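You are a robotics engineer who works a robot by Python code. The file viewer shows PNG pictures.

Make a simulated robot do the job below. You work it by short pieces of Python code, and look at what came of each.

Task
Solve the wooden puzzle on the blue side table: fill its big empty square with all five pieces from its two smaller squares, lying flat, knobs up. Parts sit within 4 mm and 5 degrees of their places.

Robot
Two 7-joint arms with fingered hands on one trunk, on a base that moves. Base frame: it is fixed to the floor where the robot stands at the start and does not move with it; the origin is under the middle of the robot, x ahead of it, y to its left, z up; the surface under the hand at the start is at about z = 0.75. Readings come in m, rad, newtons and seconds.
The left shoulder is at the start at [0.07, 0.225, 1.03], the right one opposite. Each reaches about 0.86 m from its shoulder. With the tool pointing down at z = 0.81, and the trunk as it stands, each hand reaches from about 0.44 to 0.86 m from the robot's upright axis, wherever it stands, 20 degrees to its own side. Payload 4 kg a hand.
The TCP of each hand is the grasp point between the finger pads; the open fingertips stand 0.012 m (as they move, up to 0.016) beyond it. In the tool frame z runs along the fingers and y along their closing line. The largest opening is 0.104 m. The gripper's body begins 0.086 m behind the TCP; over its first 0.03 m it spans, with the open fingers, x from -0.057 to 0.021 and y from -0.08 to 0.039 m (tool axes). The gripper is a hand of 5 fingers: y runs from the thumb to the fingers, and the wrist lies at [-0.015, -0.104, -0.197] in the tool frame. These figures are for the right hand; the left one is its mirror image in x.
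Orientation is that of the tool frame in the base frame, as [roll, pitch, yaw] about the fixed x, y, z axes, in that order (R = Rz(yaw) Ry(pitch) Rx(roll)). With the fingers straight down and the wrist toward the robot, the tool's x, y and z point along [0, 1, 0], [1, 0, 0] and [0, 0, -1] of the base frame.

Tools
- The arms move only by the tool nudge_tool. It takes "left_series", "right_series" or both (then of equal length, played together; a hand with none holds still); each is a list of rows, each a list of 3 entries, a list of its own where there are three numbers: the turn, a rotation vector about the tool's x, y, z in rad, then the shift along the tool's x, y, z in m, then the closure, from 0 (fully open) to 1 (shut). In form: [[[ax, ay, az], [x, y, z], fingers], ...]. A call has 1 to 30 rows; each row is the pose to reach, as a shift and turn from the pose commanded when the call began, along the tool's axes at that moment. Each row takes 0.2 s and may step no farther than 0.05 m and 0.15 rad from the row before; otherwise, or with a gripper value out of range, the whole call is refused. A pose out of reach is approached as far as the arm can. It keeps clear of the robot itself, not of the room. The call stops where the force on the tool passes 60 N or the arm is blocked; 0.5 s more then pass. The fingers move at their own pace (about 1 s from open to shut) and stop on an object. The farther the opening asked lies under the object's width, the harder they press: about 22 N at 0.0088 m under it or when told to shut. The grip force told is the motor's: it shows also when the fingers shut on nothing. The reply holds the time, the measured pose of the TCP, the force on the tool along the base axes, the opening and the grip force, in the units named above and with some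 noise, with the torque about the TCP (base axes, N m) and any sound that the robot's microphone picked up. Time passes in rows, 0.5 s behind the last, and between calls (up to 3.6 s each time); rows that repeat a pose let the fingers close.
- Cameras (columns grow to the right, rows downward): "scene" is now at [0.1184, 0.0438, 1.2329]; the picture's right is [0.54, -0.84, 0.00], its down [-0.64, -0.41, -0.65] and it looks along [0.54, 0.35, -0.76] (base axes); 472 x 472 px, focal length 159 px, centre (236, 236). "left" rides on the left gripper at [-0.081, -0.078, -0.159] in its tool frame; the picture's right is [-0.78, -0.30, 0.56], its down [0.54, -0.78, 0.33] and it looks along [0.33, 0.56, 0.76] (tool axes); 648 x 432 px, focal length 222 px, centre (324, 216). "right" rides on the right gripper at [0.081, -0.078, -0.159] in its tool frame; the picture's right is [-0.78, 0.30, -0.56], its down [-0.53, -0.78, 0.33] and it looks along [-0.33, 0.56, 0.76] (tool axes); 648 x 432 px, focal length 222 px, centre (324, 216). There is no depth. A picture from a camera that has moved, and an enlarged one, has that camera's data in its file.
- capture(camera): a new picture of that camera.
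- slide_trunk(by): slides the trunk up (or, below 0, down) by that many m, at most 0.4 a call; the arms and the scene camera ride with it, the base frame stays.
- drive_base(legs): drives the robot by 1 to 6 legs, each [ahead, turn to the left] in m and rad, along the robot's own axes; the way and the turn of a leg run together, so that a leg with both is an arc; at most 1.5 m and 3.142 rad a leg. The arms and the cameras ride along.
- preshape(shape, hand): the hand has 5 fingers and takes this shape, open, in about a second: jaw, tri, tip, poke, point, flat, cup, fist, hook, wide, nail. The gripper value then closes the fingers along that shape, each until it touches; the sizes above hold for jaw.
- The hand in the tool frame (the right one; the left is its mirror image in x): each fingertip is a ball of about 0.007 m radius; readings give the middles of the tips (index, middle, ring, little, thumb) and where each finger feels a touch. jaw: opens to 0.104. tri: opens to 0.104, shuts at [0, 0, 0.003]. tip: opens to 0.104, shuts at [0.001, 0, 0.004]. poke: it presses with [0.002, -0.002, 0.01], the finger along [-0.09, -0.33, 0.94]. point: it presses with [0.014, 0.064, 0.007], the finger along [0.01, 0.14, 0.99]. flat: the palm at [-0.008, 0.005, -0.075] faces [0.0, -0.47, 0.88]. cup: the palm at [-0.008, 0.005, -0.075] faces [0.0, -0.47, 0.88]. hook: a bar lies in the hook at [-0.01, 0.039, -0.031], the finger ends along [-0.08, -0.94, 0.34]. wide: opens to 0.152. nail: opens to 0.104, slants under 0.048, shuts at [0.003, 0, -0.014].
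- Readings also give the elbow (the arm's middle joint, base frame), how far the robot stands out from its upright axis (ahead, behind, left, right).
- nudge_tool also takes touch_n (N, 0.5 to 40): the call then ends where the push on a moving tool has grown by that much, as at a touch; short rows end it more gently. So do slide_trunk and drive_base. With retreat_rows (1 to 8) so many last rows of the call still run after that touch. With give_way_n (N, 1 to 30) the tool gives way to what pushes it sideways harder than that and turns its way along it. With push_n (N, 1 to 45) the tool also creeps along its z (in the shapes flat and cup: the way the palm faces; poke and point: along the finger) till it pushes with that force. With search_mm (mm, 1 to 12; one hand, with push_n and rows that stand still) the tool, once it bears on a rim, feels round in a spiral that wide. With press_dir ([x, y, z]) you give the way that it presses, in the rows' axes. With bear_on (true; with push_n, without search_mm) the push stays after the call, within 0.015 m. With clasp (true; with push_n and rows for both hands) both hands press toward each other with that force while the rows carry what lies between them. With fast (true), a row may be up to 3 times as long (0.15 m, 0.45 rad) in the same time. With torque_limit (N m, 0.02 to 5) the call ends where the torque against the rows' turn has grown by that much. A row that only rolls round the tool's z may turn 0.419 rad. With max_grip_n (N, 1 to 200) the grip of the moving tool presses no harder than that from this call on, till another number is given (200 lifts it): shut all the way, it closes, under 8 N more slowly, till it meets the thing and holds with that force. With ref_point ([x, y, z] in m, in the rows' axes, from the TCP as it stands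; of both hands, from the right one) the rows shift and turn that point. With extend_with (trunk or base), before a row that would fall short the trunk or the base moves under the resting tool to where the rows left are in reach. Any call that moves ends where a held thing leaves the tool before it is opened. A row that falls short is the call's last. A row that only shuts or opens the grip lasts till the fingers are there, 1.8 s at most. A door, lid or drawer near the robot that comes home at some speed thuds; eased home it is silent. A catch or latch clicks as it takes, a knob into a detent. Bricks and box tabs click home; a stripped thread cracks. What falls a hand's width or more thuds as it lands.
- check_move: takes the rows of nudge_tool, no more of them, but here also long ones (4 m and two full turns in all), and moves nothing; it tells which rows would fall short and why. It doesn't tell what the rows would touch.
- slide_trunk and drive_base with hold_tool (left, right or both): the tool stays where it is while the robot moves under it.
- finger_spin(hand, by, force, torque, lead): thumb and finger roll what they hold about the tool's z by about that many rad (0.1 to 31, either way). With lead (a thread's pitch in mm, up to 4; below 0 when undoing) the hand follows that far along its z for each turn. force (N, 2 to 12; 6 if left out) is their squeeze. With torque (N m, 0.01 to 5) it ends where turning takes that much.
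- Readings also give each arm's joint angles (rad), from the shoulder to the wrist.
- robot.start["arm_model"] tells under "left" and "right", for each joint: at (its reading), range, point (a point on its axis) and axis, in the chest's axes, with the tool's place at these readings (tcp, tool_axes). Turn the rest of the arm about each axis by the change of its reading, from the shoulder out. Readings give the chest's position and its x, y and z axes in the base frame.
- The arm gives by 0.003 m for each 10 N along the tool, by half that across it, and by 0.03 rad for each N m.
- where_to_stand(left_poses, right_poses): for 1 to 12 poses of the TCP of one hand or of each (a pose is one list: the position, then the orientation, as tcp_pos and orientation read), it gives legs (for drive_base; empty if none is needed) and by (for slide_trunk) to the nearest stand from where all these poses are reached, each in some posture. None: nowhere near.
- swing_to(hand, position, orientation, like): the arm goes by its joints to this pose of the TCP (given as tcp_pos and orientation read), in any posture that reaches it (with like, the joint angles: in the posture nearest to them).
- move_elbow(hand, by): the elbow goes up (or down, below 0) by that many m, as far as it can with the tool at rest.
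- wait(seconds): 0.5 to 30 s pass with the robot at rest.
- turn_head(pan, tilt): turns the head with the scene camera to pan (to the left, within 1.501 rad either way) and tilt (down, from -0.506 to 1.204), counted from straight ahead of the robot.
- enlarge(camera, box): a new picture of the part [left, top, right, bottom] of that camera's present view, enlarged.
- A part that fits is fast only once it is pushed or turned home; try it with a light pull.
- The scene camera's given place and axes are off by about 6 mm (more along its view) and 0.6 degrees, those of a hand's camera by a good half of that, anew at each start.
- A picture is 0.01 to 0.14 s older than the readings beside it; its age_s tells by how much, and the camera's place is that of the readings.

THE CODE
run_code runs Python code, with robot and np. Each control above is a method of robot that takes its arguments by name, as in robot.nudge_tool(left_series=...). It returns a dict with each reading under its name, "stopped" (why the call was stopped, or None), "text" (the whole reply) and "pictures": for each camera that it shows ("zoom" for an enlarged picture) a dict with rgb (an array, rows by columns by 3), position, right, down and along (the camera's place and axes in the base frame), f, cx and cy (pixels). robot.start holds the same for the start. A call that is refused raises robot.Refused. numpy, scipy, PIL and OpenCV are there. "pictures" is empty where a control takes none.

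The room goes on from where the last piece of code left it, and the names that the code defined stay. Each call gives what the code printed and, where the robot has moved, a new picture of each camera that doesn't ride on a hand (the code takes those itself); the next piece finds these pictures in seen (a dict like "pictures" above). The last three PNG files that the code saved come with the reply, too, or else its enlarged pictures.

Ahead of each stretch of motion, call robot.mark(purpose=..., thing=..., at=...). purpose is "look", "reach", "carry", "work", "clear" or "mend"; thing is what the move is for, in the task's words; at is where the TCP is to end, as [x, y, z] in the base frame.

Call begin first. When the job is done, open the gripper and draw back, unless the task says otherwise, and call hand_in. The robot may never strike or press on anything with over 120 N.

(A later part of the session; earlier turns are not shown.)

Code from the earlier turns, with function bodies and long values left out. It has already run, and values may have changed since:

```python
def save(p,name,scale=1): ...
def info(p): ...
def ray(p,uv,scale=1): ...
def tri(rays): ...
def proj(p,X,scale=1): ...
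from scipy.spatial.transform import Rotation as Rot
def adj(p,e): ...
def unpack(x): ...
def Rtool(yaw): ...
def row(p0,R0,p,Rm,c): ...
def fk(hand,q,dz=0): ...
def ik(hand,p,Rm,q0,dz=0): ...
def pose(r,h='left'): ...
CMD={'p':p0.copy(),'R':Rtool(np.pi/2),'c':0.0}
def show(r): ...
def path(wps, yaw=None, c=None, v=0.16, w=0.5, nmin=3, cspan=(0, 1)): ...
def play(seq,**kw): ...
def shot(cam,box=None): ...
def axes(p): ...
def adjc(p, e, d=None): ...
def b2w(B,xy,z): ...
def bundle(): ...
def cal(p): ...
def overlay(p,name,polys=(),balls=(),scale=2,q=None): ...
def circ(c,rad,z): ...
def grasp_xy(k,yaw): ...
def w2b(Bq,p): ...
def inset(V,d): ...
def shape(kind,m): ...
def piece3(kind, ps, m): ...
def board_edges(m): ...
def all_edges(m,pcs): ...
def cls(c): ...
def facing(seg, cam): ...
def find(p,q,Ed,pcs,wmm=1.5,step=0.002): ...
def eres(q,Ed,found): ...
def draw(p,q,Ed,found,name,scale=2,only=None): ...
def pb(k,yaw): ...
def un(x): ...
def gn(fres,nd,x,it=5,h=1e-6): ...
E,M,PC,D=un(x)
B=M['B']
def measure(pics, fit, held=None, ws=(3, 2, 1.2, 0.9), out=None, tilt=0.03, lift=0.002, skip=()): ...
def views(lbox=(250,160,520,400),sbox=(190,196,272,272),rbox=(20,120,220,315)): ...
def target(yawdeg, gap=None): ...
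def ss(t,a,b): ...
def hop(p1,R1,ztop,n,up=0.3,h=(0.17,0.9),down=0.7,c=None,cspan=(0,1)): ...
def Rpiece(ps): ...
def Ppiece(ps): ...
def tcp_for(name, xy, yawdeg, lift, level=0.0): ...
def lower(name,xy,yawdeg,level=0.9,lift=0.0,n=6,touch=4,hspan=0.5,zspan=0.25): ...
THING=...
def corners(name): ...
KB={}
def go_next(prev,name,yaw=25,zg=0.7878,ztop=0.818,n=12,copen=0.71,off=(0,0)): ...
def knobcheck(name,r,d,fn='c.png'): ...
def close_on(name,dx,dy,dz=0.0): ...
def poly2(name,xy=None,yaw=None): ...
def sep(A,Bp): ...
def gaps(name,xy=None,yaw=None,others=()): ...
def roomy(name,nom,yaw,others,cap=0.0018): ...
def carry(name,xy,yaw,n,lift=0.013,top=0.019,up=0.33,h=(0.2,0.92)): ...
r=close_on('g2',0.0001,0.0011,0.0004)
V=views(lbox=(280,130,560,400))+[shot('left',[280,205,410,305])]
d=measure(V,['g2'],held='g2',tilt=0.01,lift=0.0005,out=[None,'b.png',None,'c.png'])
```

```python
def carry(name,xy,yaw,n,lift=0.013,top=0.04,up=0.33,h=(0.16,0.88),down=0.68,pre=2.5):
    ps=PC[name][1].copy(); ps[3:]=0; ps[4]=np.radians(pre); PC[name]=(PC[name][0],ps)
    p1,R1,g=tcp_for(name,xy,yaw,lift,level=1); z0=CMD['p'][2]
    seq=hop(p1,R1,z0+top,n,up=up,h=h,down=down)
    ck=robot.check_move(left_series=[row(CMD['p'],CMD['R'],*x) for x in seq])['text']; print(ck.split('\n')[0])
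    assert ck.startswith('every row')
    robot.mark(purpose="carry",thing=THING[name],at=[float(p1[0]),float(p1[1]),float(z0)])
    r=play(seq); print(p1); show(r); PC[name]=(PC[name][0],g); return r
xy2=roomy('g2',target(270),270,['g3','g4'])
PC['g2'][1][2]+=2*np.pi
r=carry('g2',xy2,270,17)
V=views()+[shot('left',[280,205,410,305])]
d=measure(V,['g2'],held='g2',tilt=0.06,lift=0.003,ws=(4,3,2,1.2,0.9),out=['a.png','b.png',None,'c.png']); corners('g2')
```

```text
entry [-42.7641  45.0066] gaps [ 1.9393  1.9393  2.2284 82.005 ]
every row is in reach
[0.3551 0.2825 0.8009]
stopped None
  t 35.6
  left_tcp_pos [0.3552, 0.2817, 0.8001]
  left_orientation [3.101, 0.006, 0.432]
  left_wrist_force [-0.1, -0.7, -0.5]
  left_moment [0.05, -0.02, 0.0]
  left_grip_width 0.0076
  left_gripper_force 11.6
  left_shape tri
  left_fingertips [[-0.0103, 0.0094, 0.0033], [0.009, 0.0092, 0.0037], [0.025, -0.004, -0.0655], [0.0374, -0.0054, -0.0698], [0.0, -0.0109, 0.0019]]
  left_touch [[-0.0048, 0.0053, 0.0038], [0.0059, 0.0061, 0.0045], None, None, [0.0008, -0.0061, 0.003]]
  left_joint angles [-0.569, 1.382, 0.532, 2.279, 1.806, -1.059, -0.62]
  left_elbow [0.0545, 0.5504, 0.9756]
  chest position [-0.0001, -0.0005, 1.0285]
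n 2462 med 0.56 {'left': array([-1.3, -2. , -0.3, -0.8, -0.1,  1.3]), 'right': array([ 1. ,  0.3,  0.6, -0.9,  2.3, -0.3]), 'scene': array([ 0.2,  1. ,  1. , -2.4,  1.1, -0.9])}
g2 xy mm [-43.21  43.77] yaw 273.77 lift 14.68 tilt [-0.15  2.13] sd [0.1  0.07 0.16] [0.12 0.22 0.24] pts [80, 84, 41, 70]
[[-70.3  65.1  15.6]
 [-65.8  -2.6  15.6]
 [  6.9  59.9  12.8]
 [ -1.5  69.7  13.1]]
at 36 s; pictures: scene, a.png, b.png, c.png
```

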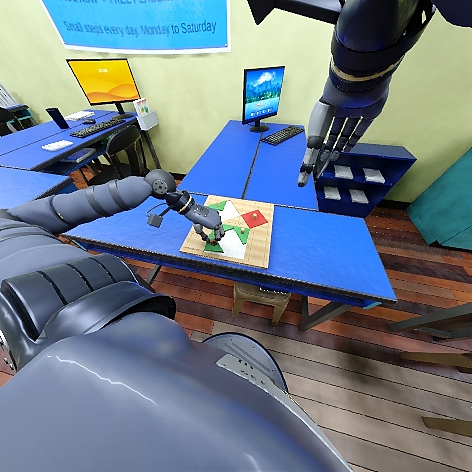

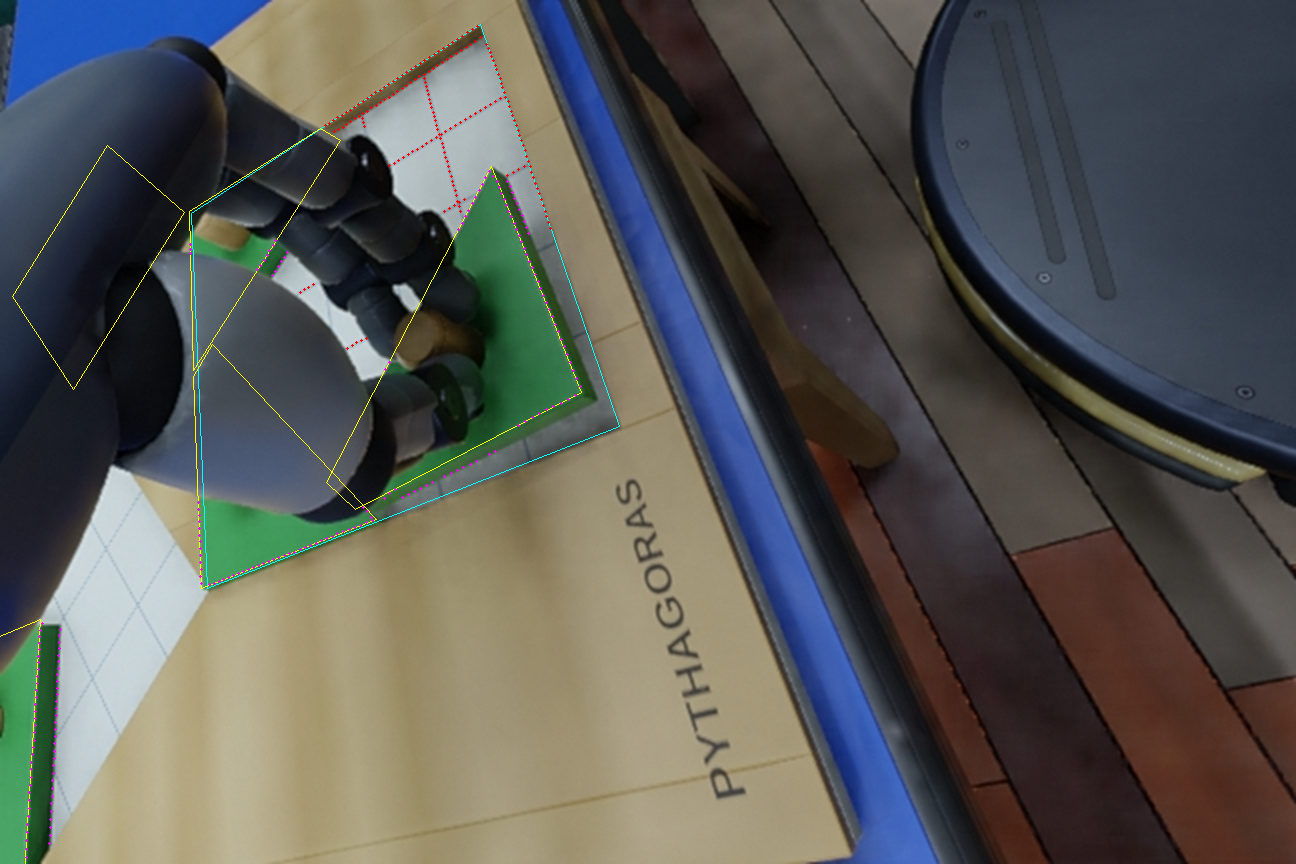

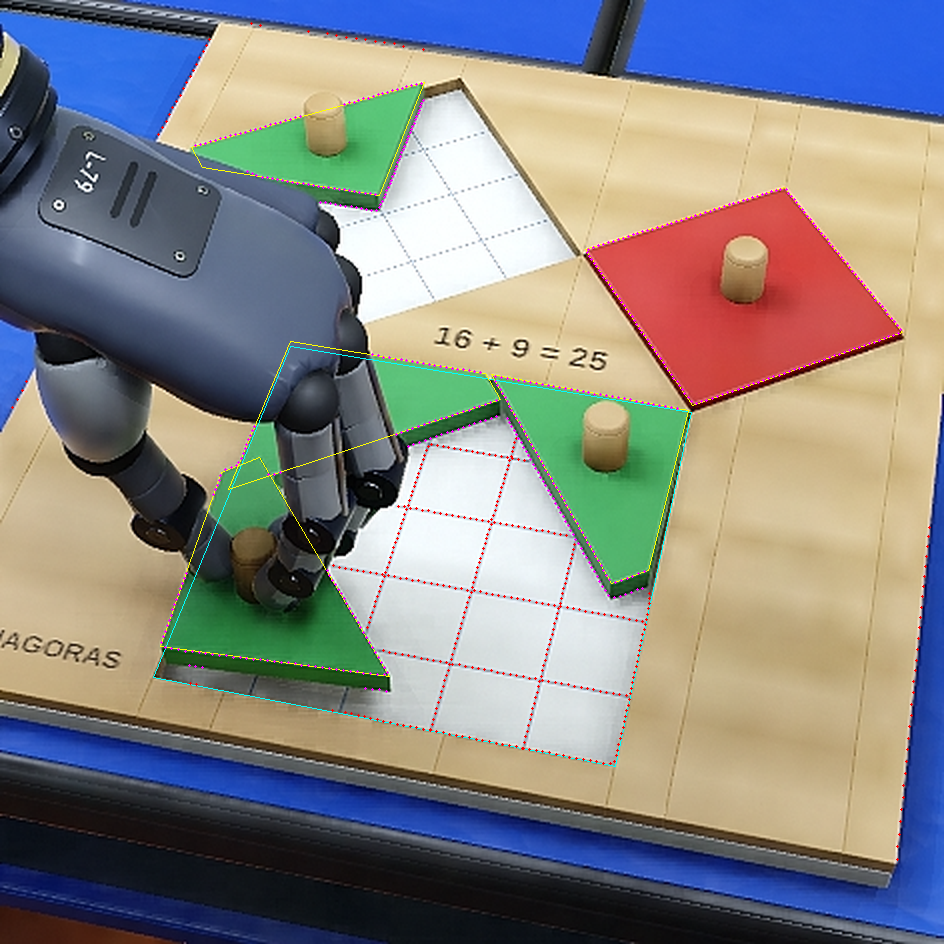

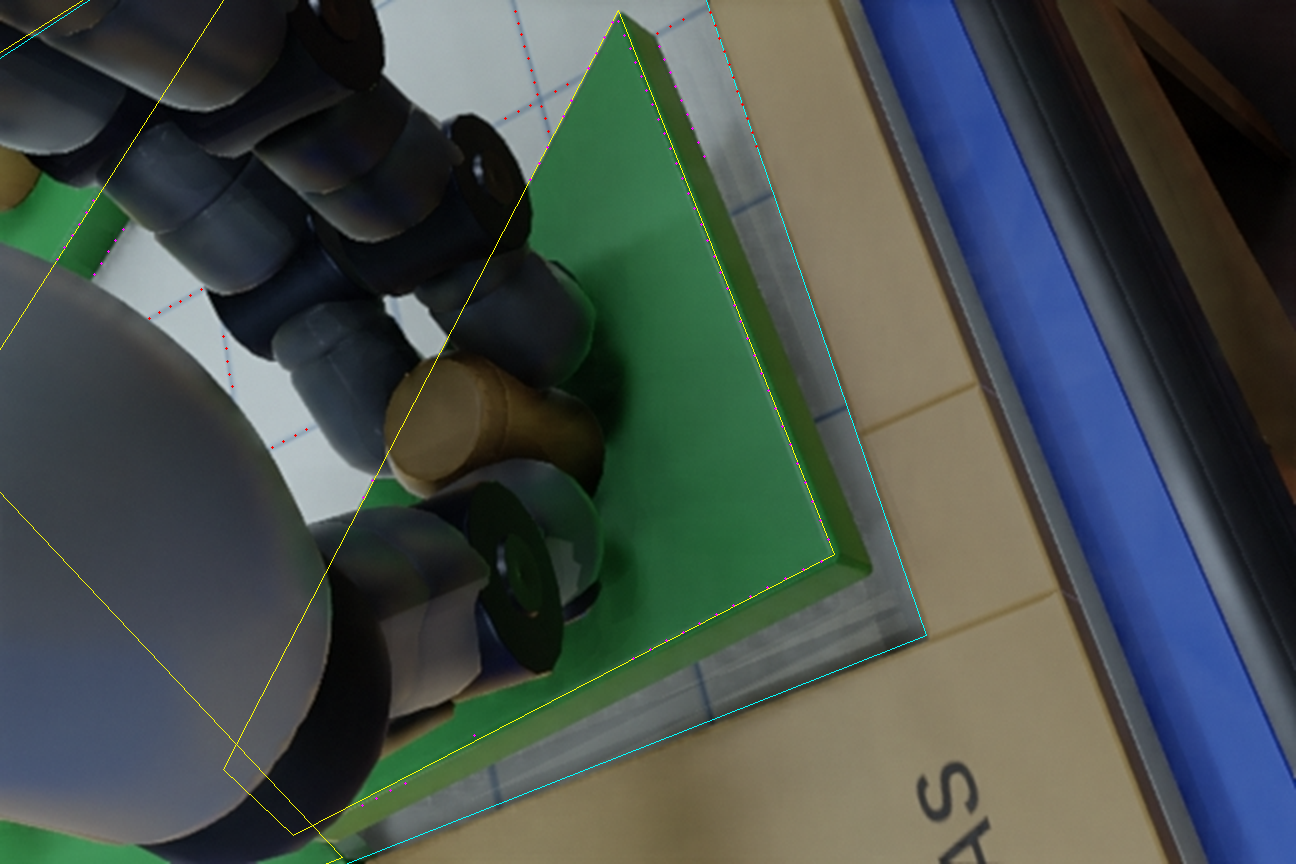

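```python
r=lower('g2',xy2+[0,-0.0004],270,lift=0.001,n=7)
V=views()+[shot('left',[280,205,410,305])]
d=measure(V,['g2'],held='g2',tilt=0.02,lift=0.001,out=[None,'b.png',None,'c.png']); corners('g2'); print(gaps('g2',others=['g3'])*1000)
```

```text
[0.3548 0.2832 0.7873]
stopped None
  t 37.3
  left_tcp_pos [0.3549, 0.2818, 0.7871]
  left_orientation [3.098, -0.025, 0.364]
  left_wrist_force [-0.1, -0.6, 0.1]
  left_moment [0.01, 0.01, -0.01]
  left_grip_width 0.0072
  left_gripper_force 11.8
  left_shape tri
  left_fingertips [[-0.0103, 0.0094, 0.0033], [0.009, 0.0092, 0.0037], [0.025, -0.004, -0.0655], [0.0374, -0.0054, -0.0698], [0.0004, -0.0121, 0.0016]]
  left_touch [[-0.0043, 0.006, 0.0037], [0.0062, 0.0053, 0.0038], None, None, [0.0004, -0.0064, 0.0027]]
  left_joint angles [-0.571, 1.384, 0.483, 2.267, 1.808, -1.033, -0.728]
  left_elbow [0.0572, 0.5488, 0.9756]
  chest position [-0.0, -0.0006, 1.0285]
n 2401 med 0.53 {'left': array([-1.1, -0.8,  0.4, -0.4,  1.7, -0.1]), 'right': array([ 0.7,  0.4,  0.5, -0.9,  1.8, -0.2]), 'scene': array([ 0.1,  0.9,  0.8, -2.2,  0.9, -0.8])}
g2 xy mm [-42.57  44.77] yaw 269.51 lift 0.88 tilt [-0.17  0.24] sd [0.12 0.1  0.2 ] [0.16 0.26 0.35] pts [70, 60, 14, 76]
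[[-67.7  68.    0.9]
 [-68.3   0.2   1.1]
 [  8.9  57.1   0.6]
 [  1.2  67.5   0.6]]
[1.7515 1.9608 2.2838]
at 37 s; pictures: scene, b.png, c.png
```

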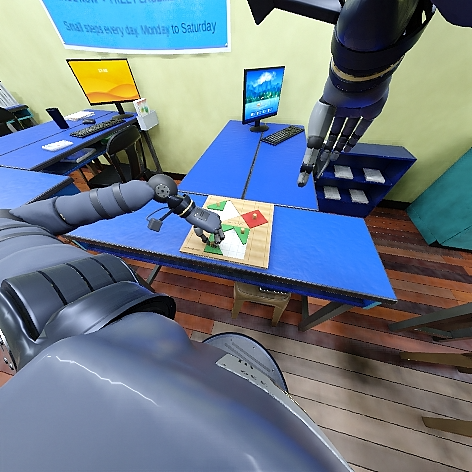

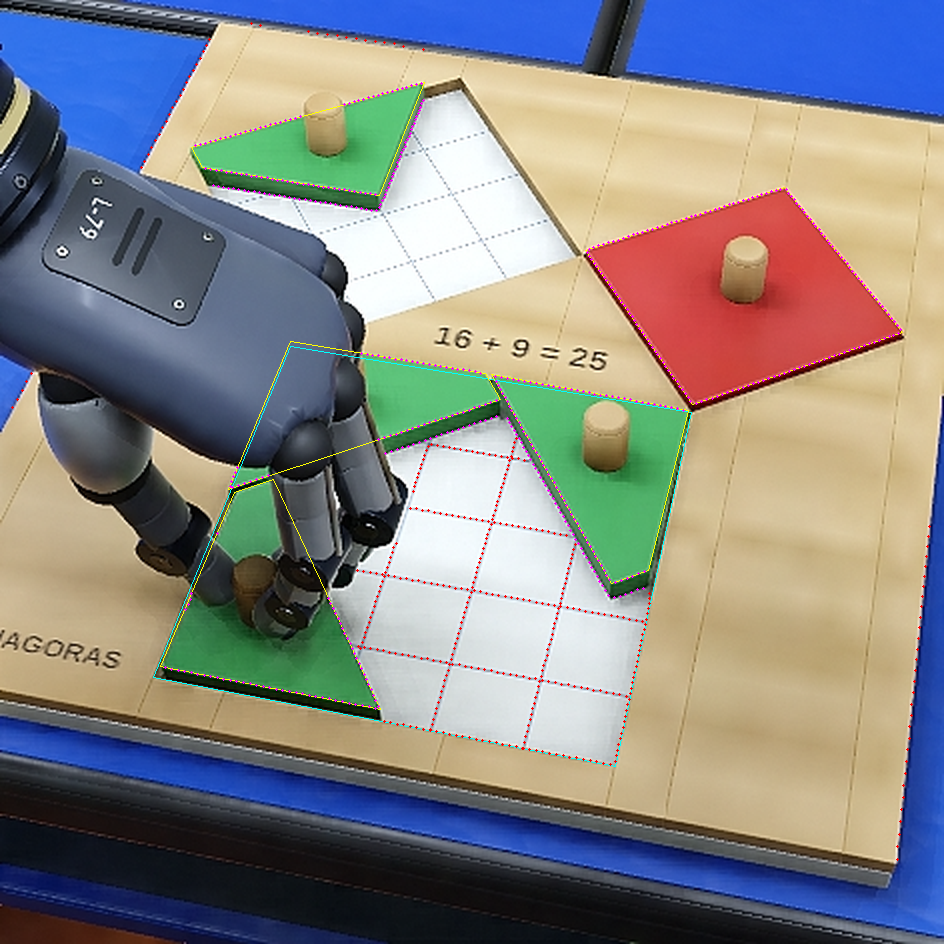

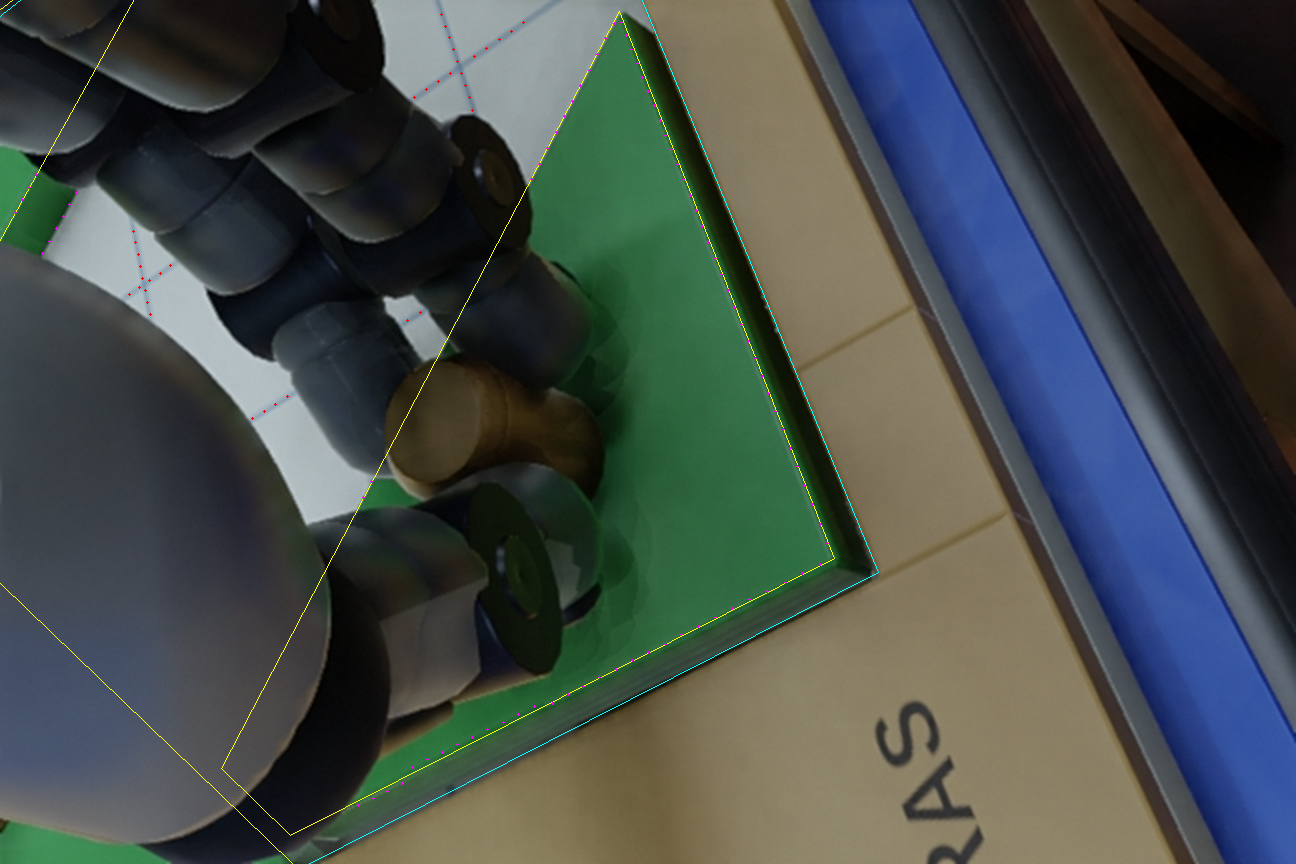

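```python
r=lower('g2',target(270,0.0004),270,level=0,lift=0.0004,n=3,touch=3,hspan=0.8,zspan=0.3)
V=views()+[shot('left',[280,205,410,305])]
d=measure(V,['g2'],held='g2',tilt=0.02,lift=0.001,out=[None,'b.png',None,'c.png']); corners('g2'); print(gaps('g2',others=['g3'])*1000)
```

```text
[0.3525 0.2843 0.7868]
stopped None
  t 38.1
  left_tcp_pos [0.3527, 0.2834, 0.7874]
  left_orientation [3.098, -0.034, 0.373]
  left_wrist_force [0.0, 1.3, 1.0]
  left_moment [-0.02, 0.01, 0.03]
  left_grip_width 0.0072
  left_gripper_force 12.2
  left_shape tri
  left_fingertips [[-0.0103, 0.0094, 0.0033], [0.009, 0.0092, 0.0037], [0.025, -0.004, -0.0655], [0.0374, -0.0054, -0.0698], [0.0004, -0.0121, 0.0016]]
  left_touch [[-0.0053, 0.0063, 0.0038], [0.0058, 0.0061, 0.0032], None, None, [0.0, -0.0073, 0.0039]]
  left_joint angles [-0.578, 1.358, 0.503, 2.279, 1.784, -1.051, -0.716]
  left_elbow [0.0524, 0.5499, 0.9693]
  chest position [-0.0002, -0.0006, 1.0285]
n 2462 med 0.51 {'left': array([-0.7, -1. , -0.4,  0.3,  0.8,  0.7]), 'right': array([ 0.7,  0.3,  0.4, -0.8,  1.7, -0.3]), 'scene': array([ 0.2,  0.9,  0.8, -2.2,  1.1, -0.9])}
g2 xy mm [-43.75  46.38] yaw 270.04 lift 0.68 tilt [0.26 0.03] sd [0.11 0.07 0.15] [0.12 0.22 0.28] pts [75, 78, 16, 76]
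[[-69.1  69.5   0.8]
 [-69.1   1.6   0.5]
 [  7.6  59.2   0.7]
 [ -0.1  69.5   0.8]]
[0.936  0.5386 2.1868]
at 38 s; pictures: scene, b.png, c.png
```

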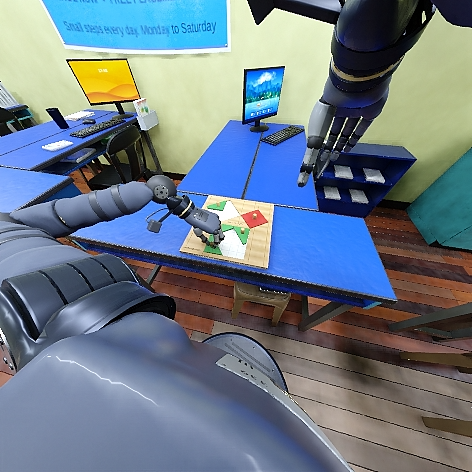

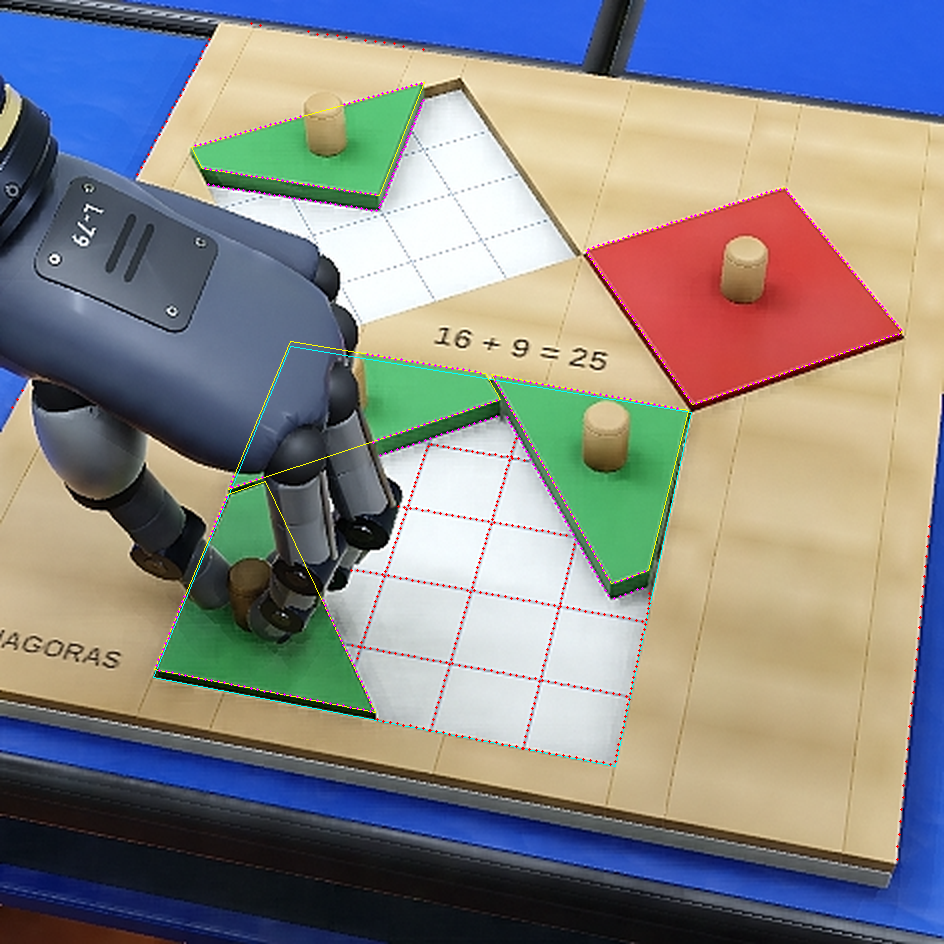

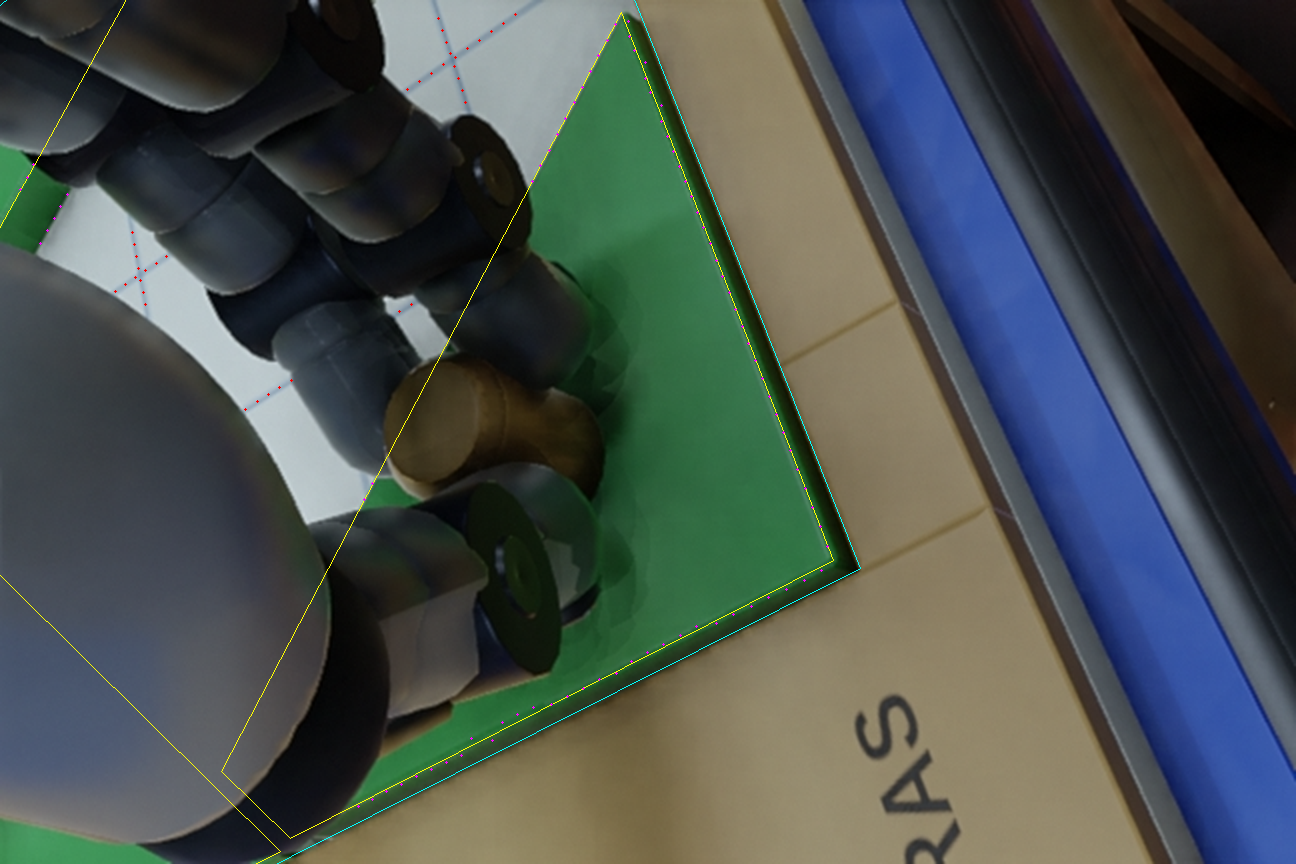

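```python
PC['g2'][1][3:]=0
d=measure(V[:3],['g1','r'])
def knob_of(name,o=(0.0002,0.0005)):
    ps=PC[name][1]; return b2w(B,ps[:2]+Rot.from_euler('z',ps[2]).as_matrix()[:2,:2]@o,0.7907)
KB['g1']=knob_of('g1'); print(KB['g1'])
r=go_next('g2','g1',n=16,copen=0.72,zg=0.788,off=(0.0010,-0.0018))
V=views(lbox=(280,100,580,380))
d=measure(V,['g4','g3','g2','g1'],out=['a.png','b.png']); corners('g2')
KB['g1']=knob_of('g1')
knobcheck('g1',r,d)
```

```text
n 2352 med 0.06 {'left': array([-0.8, -0.5, -0.3, -0.6,  0.8, -0.8]), 'right': array([-0.2, -0. ,  0.3, -0.1, -0.2, -0.2]), 'scene': array([-0.5,  0.6,  0.2, -1.8, -0.6, -0.3])}
g1 xy mm [172.63  85.86] yaw 0.03 lift -0.0 tilt [-0. -0.] sd [0.09 0.08 0.  ] [0.1 0.  0. ] pts [59, 140, 149]
r xy mm [129.39 -78.34] yaw 36.99 lift 0.0 tilt [-0.  0.] sd [0.1  0.08 0.  ] [0.11 0.   0.  ] pts [0, 164, 82]
[0.5427 0.3949 0.7907]
[0.5433 0.394  0.788 ]
stopped None
  t 43.2
  left_tcp_pos [0.5434, 0.3943, 0.7868]
  left_orientation [-3.139, 0.006, 0.439]
  left_wrist_force [-0.6, 0.4, -0.3]
  left_moment [0.01, 0.0, -0.01]
  left_grip_width 0.0299
  left_gripper_force 0.0
  left_shape tri
  left_fingertips [[-0.0086, 0.0211, 0.0035], [0.0081, 0.0217, 0.004], [0.0249, -0.0067, -0.0559], [0.0373, -0.0074, -0.0618], [0.0001, -0.0217, 0.003]]
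  left_joint angles [-1.068, 2.059, 0.665, 1.37, 2.594, -0.941, -1.358]
  left_elbow [0.2222, 0.5139, 1.0948]
  chest position [-0.0, -0.0005, 1.0282]
n 2577 med 0.07 {'left': array([-0.9,  0.2,  0.1, -2.1, -0.6,  1.8]), 'right': array([-0.5,  0. ,  0.2, -0. , -0.7, -0.3]), 'scene': array([-0.2,  0.6,  0.4, -1.4,  0. , -0.7])}
g4 xy mm [ 43.83 -45.41] yaw 88.79 lift 0.0 tilt [0. 0.] sd [0.09 0.08 0.  ] [0.1 0.  0. ] pts [24, 133, 79]
g3 xy mm [47.03 44.82] yaw 180.02 lift 0.0 tilt [-0.  0.] sd [0.06 0.06 0.  ] [0.08 0.   0.  ] pts [68, 148, 155]
g2 xy mm [-43.89  46.73] yaw 269.83 lift 0.0 tilt [ 0. -0.] sd [0.08 0.06 0.  ] [0.07 0.   0.  ] pts [32, 112, 81]
g1 xy mm [172.6   85.88] yaw -0.02 lift -0.0 tilt [-0. -0.] sd [0.09 0.09 0.  ] [0.1 0.  0. ] pts [116, 106, 107]
[[-69.2  69.9   0. ]
 [-69.4   2.    0. ]
 [  7.5  59.3   0. ]
 [ -0.2  69.7   0. ]]
knob top in tool frame mm [ 0.3 -0.3 -3.8]
at 43 s; pictures: scene, a.png, b.png, c.png
```

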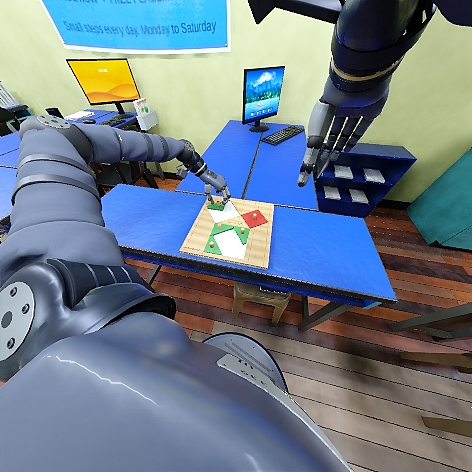

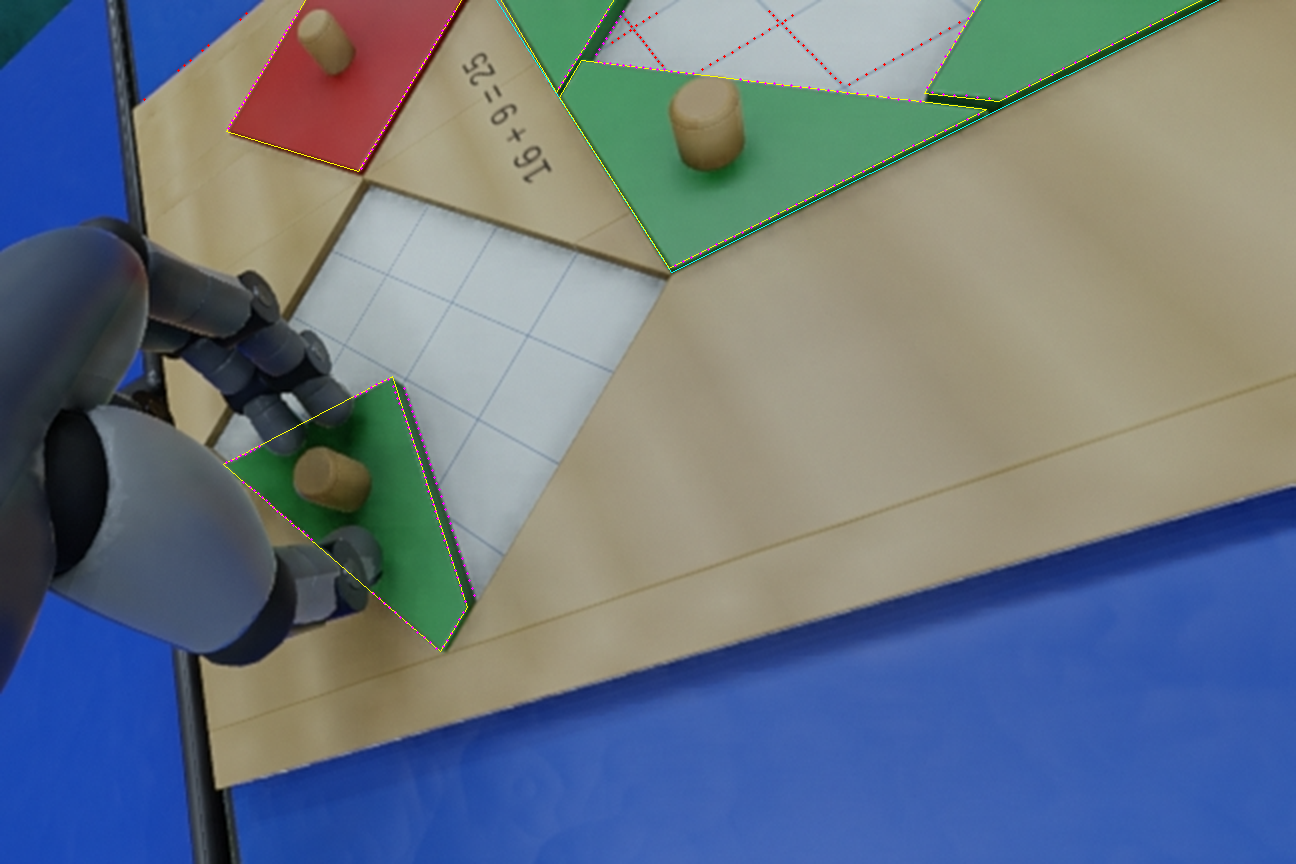

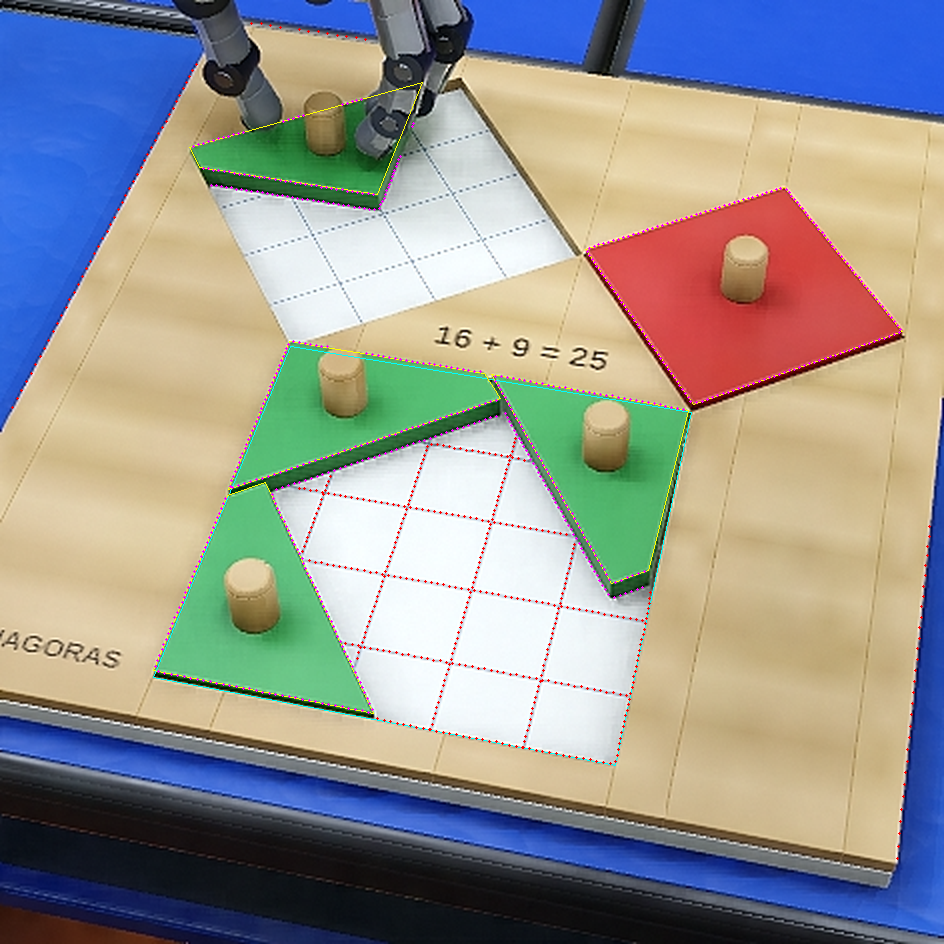

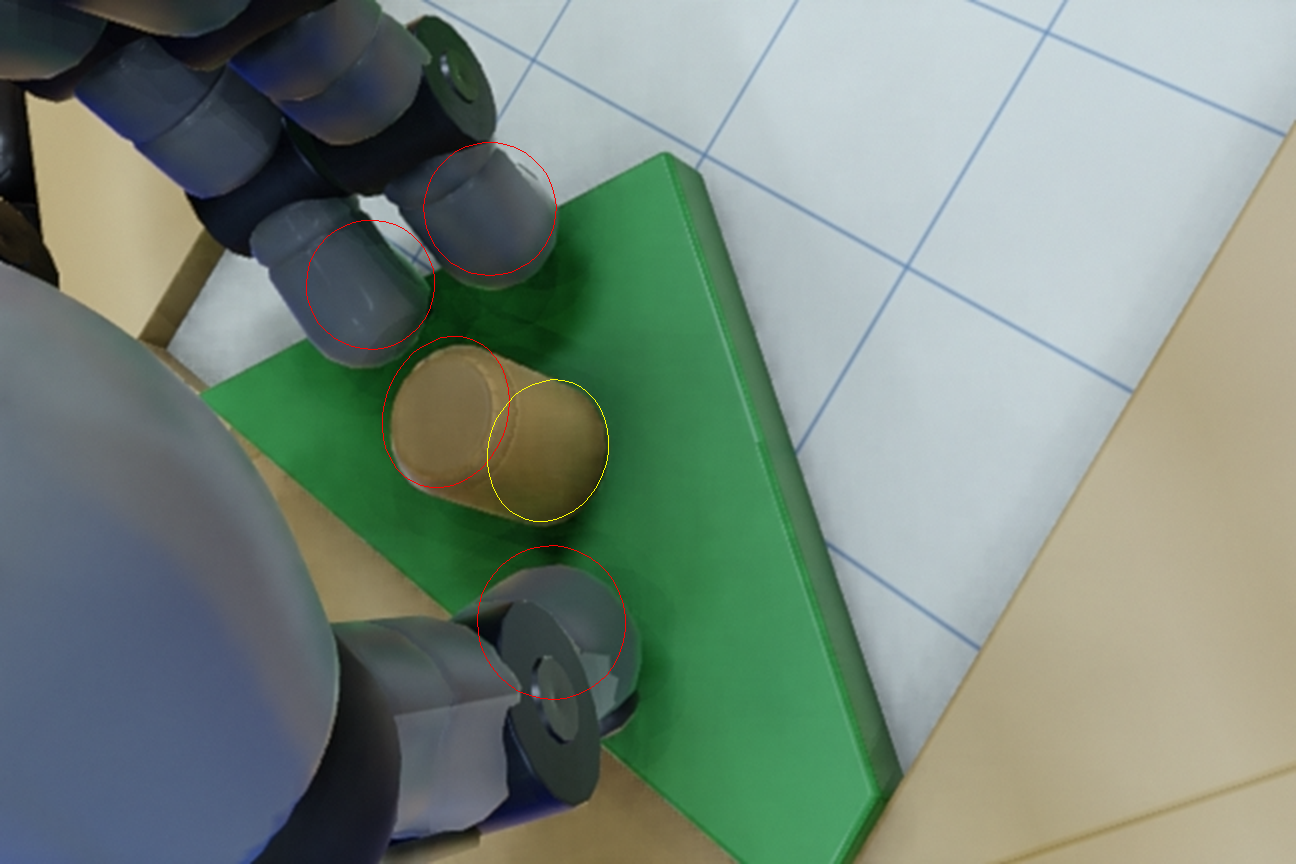

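```python
r=close_on('g1',-0.0005,0.0003,0.0)
V=views(lbox=(280,100,580,380))+[shot('left',[280,205,410,305])]
d=measure(V,['g1'],held='g1',tilt=0.01,lift=0.0005,out=[None,None,None,'c.png'])
xy1=roomy('g1',target(0),0,['g2','g4'])
```

```text
stopped None
  t 45.7
  left_tcp_pos [0.5424, 0.3948, 0.7876]
  left_orientation [-3.139, 0.006, 0.439]
  left_wrist_force [1.0, -1.2, -0.9]
  left_mean force [0.05, -0.1, 0.07]
  left_moment [0.04, -0.02, -0.04]
  left_grip_width 0.0076
  left_gripper_force 10.8
  left_shape tri
  left_fingertips [[-0.0091, 0.0084, 0.0034], [0.009, 0.0115, 0.0036], [0.0252, -0.0063, -0.0629], [0.0365, -0.0082, -0.0675], [-0.0003, -0.011, 0.0034]]
  left_touch [[-0.0048, 0.0055, 0.0039], [0.0059, 0.0069, 0.0036], None, None, [0.0, -0.0054, 0.0029]]
  left_joint angles [-1.065, 2.058, 0.665, 1.374, 2.59, -0.939, -1.356]
  left_elbow [0.2234, 0.5105, 1.0935]
  chest position [-0.0, -0.0005, 1.0282]
n 2672 med 0.04 {'left': array([-1.9,  0.4,  0.1, -1.6, -0.2, -0.7]), 'right': array([-0.5,  0. ,  0.3, -0.1, -0.6, -0.4]), 'scene': array([-0.2,  0.7,  0.6, -1.9,  0.2, -0.6])}
g1 xy mm [172.91  85.94] yaw 0.1 lift 0.28 tilt [-0.32  1.2 ] sd [0.13 0.08 0.15] [0.11 0.2  0.23] pts [104, 117, 112, 95]
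entry [-45.8066 -43.5641] gaps [1.1393 1.1393 1.805  1.3897]
at 46 s; pictures: scene, c.png
```

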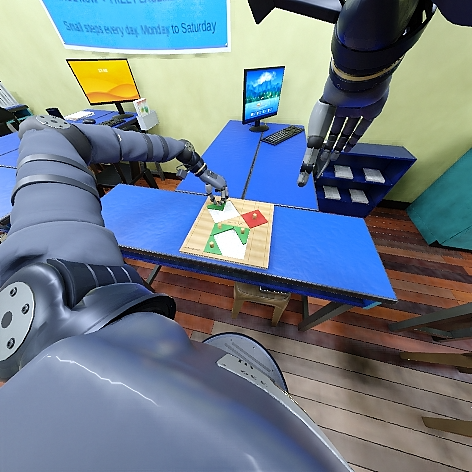

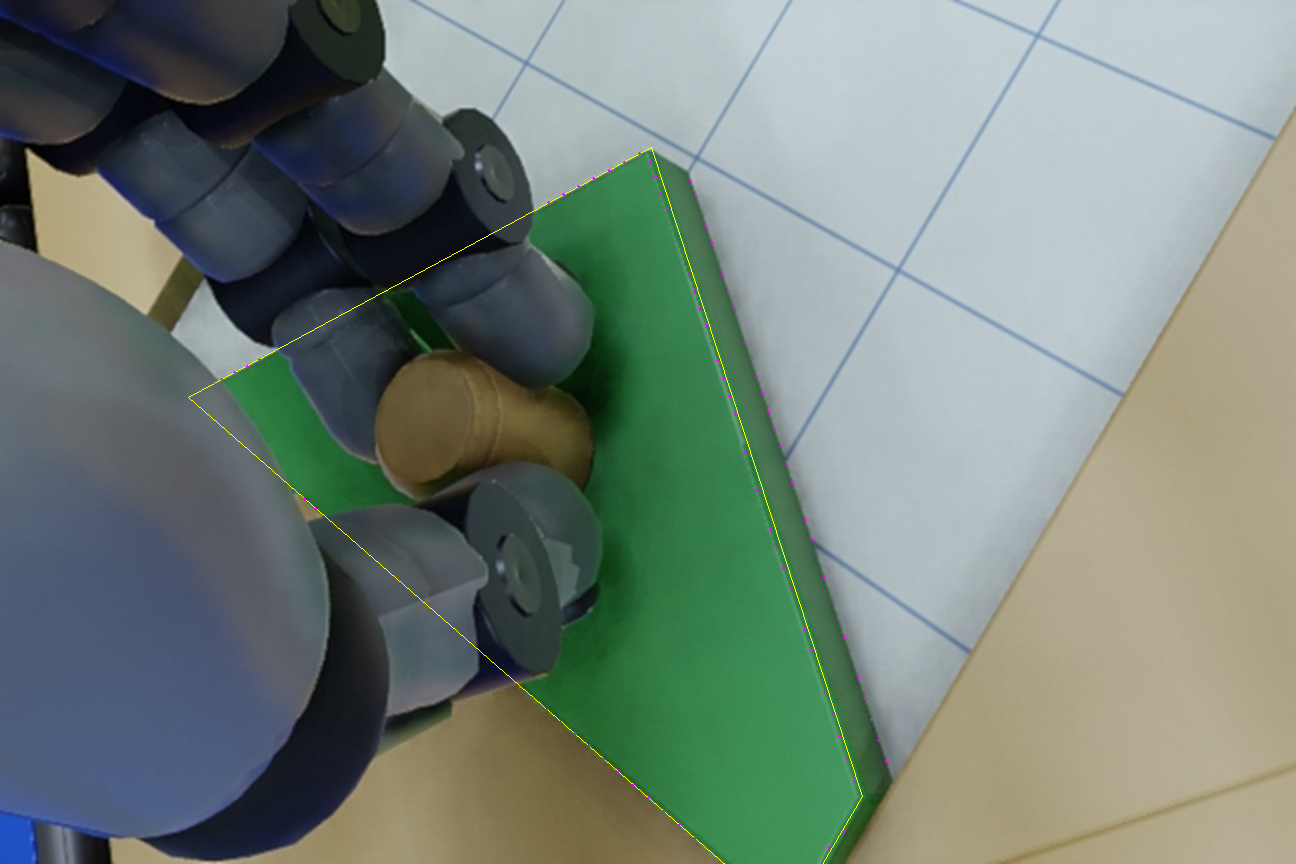

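```python
r=carry('g1',xy1,-2.0,18,down=0.7,h=(0.16,0.87))
V=views()+[shot('left',[280,205,410,305])]
d=measure(V,['g1'],held='g1',tilt=0.06,lift=0.003,ws=(4,3,2,1.2,0.9),out=['a.png','b.png',None,'c.png']); corners('g1')
```

```text
every row is in reach
[0.3802 0.1988 0.801 ]
stopped None
  t 49.6
  left_tcp_pos [0.3793, 0.1979, 0.8012]
  left_orientation [3.099, 0.003, 0.403]
  left_wrist_force [0.9, -0.2, 0.3]
  left_moment [-0.01, 0.01, -0.02]
  left_grip_width 0.0065
  left_gripper_force 11.9
  left_shape tri
  left_fingertips [[-0.0086, 0.0087, 0.0035], [0.009, 0.0115, 0.0036], [0.0252, -0.0042, -0.0664], [0.0377, -0.007, -0.0715], [-0.0003, -0.011, 0.0034]]
  left_touch [[-0.0055, 0.0059, 0.0033], [0.0063, 0.0071, 0.0035], None, None, [0.0001, -0.0053, 0.0026]]
  left_joint angles [-0.611, 2.047, 0.312, 2.314, 2.009, -0.407, -0.515]
  left_elbow [0.1764, 0.5159, 1.1443]
  chest position [0.0001, -0.0006, 1.0276]
n 1593 med 0.04 {'left': array([-0.9, -1.6,  0.4,  1.2, -1.3,  0.3]), 'right': array([-0.5, -0.3,  0.3,  0.3, -0.5,  0.2]), 'scene': array([ 0. ,  0.5,  0.8, -1.8,  0.7, -0.1])}
g1 xy mm [-45.09 -45.56] yaw -0.27 lift 14.65 tilt [0.88 0.76] sd [0.12 0.09 0.19] [0.15 0.26 0.28] pts [75, 66, 5, 63]
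[[-68.4 -70.7  14.6]
 [ -0.5 -71.   13.7]
 [-57.7   6.   15.6]
 [-68.1  -1.7  15.6]]
at 50 s; pictures: scene, a.png, b.png, c.png
```

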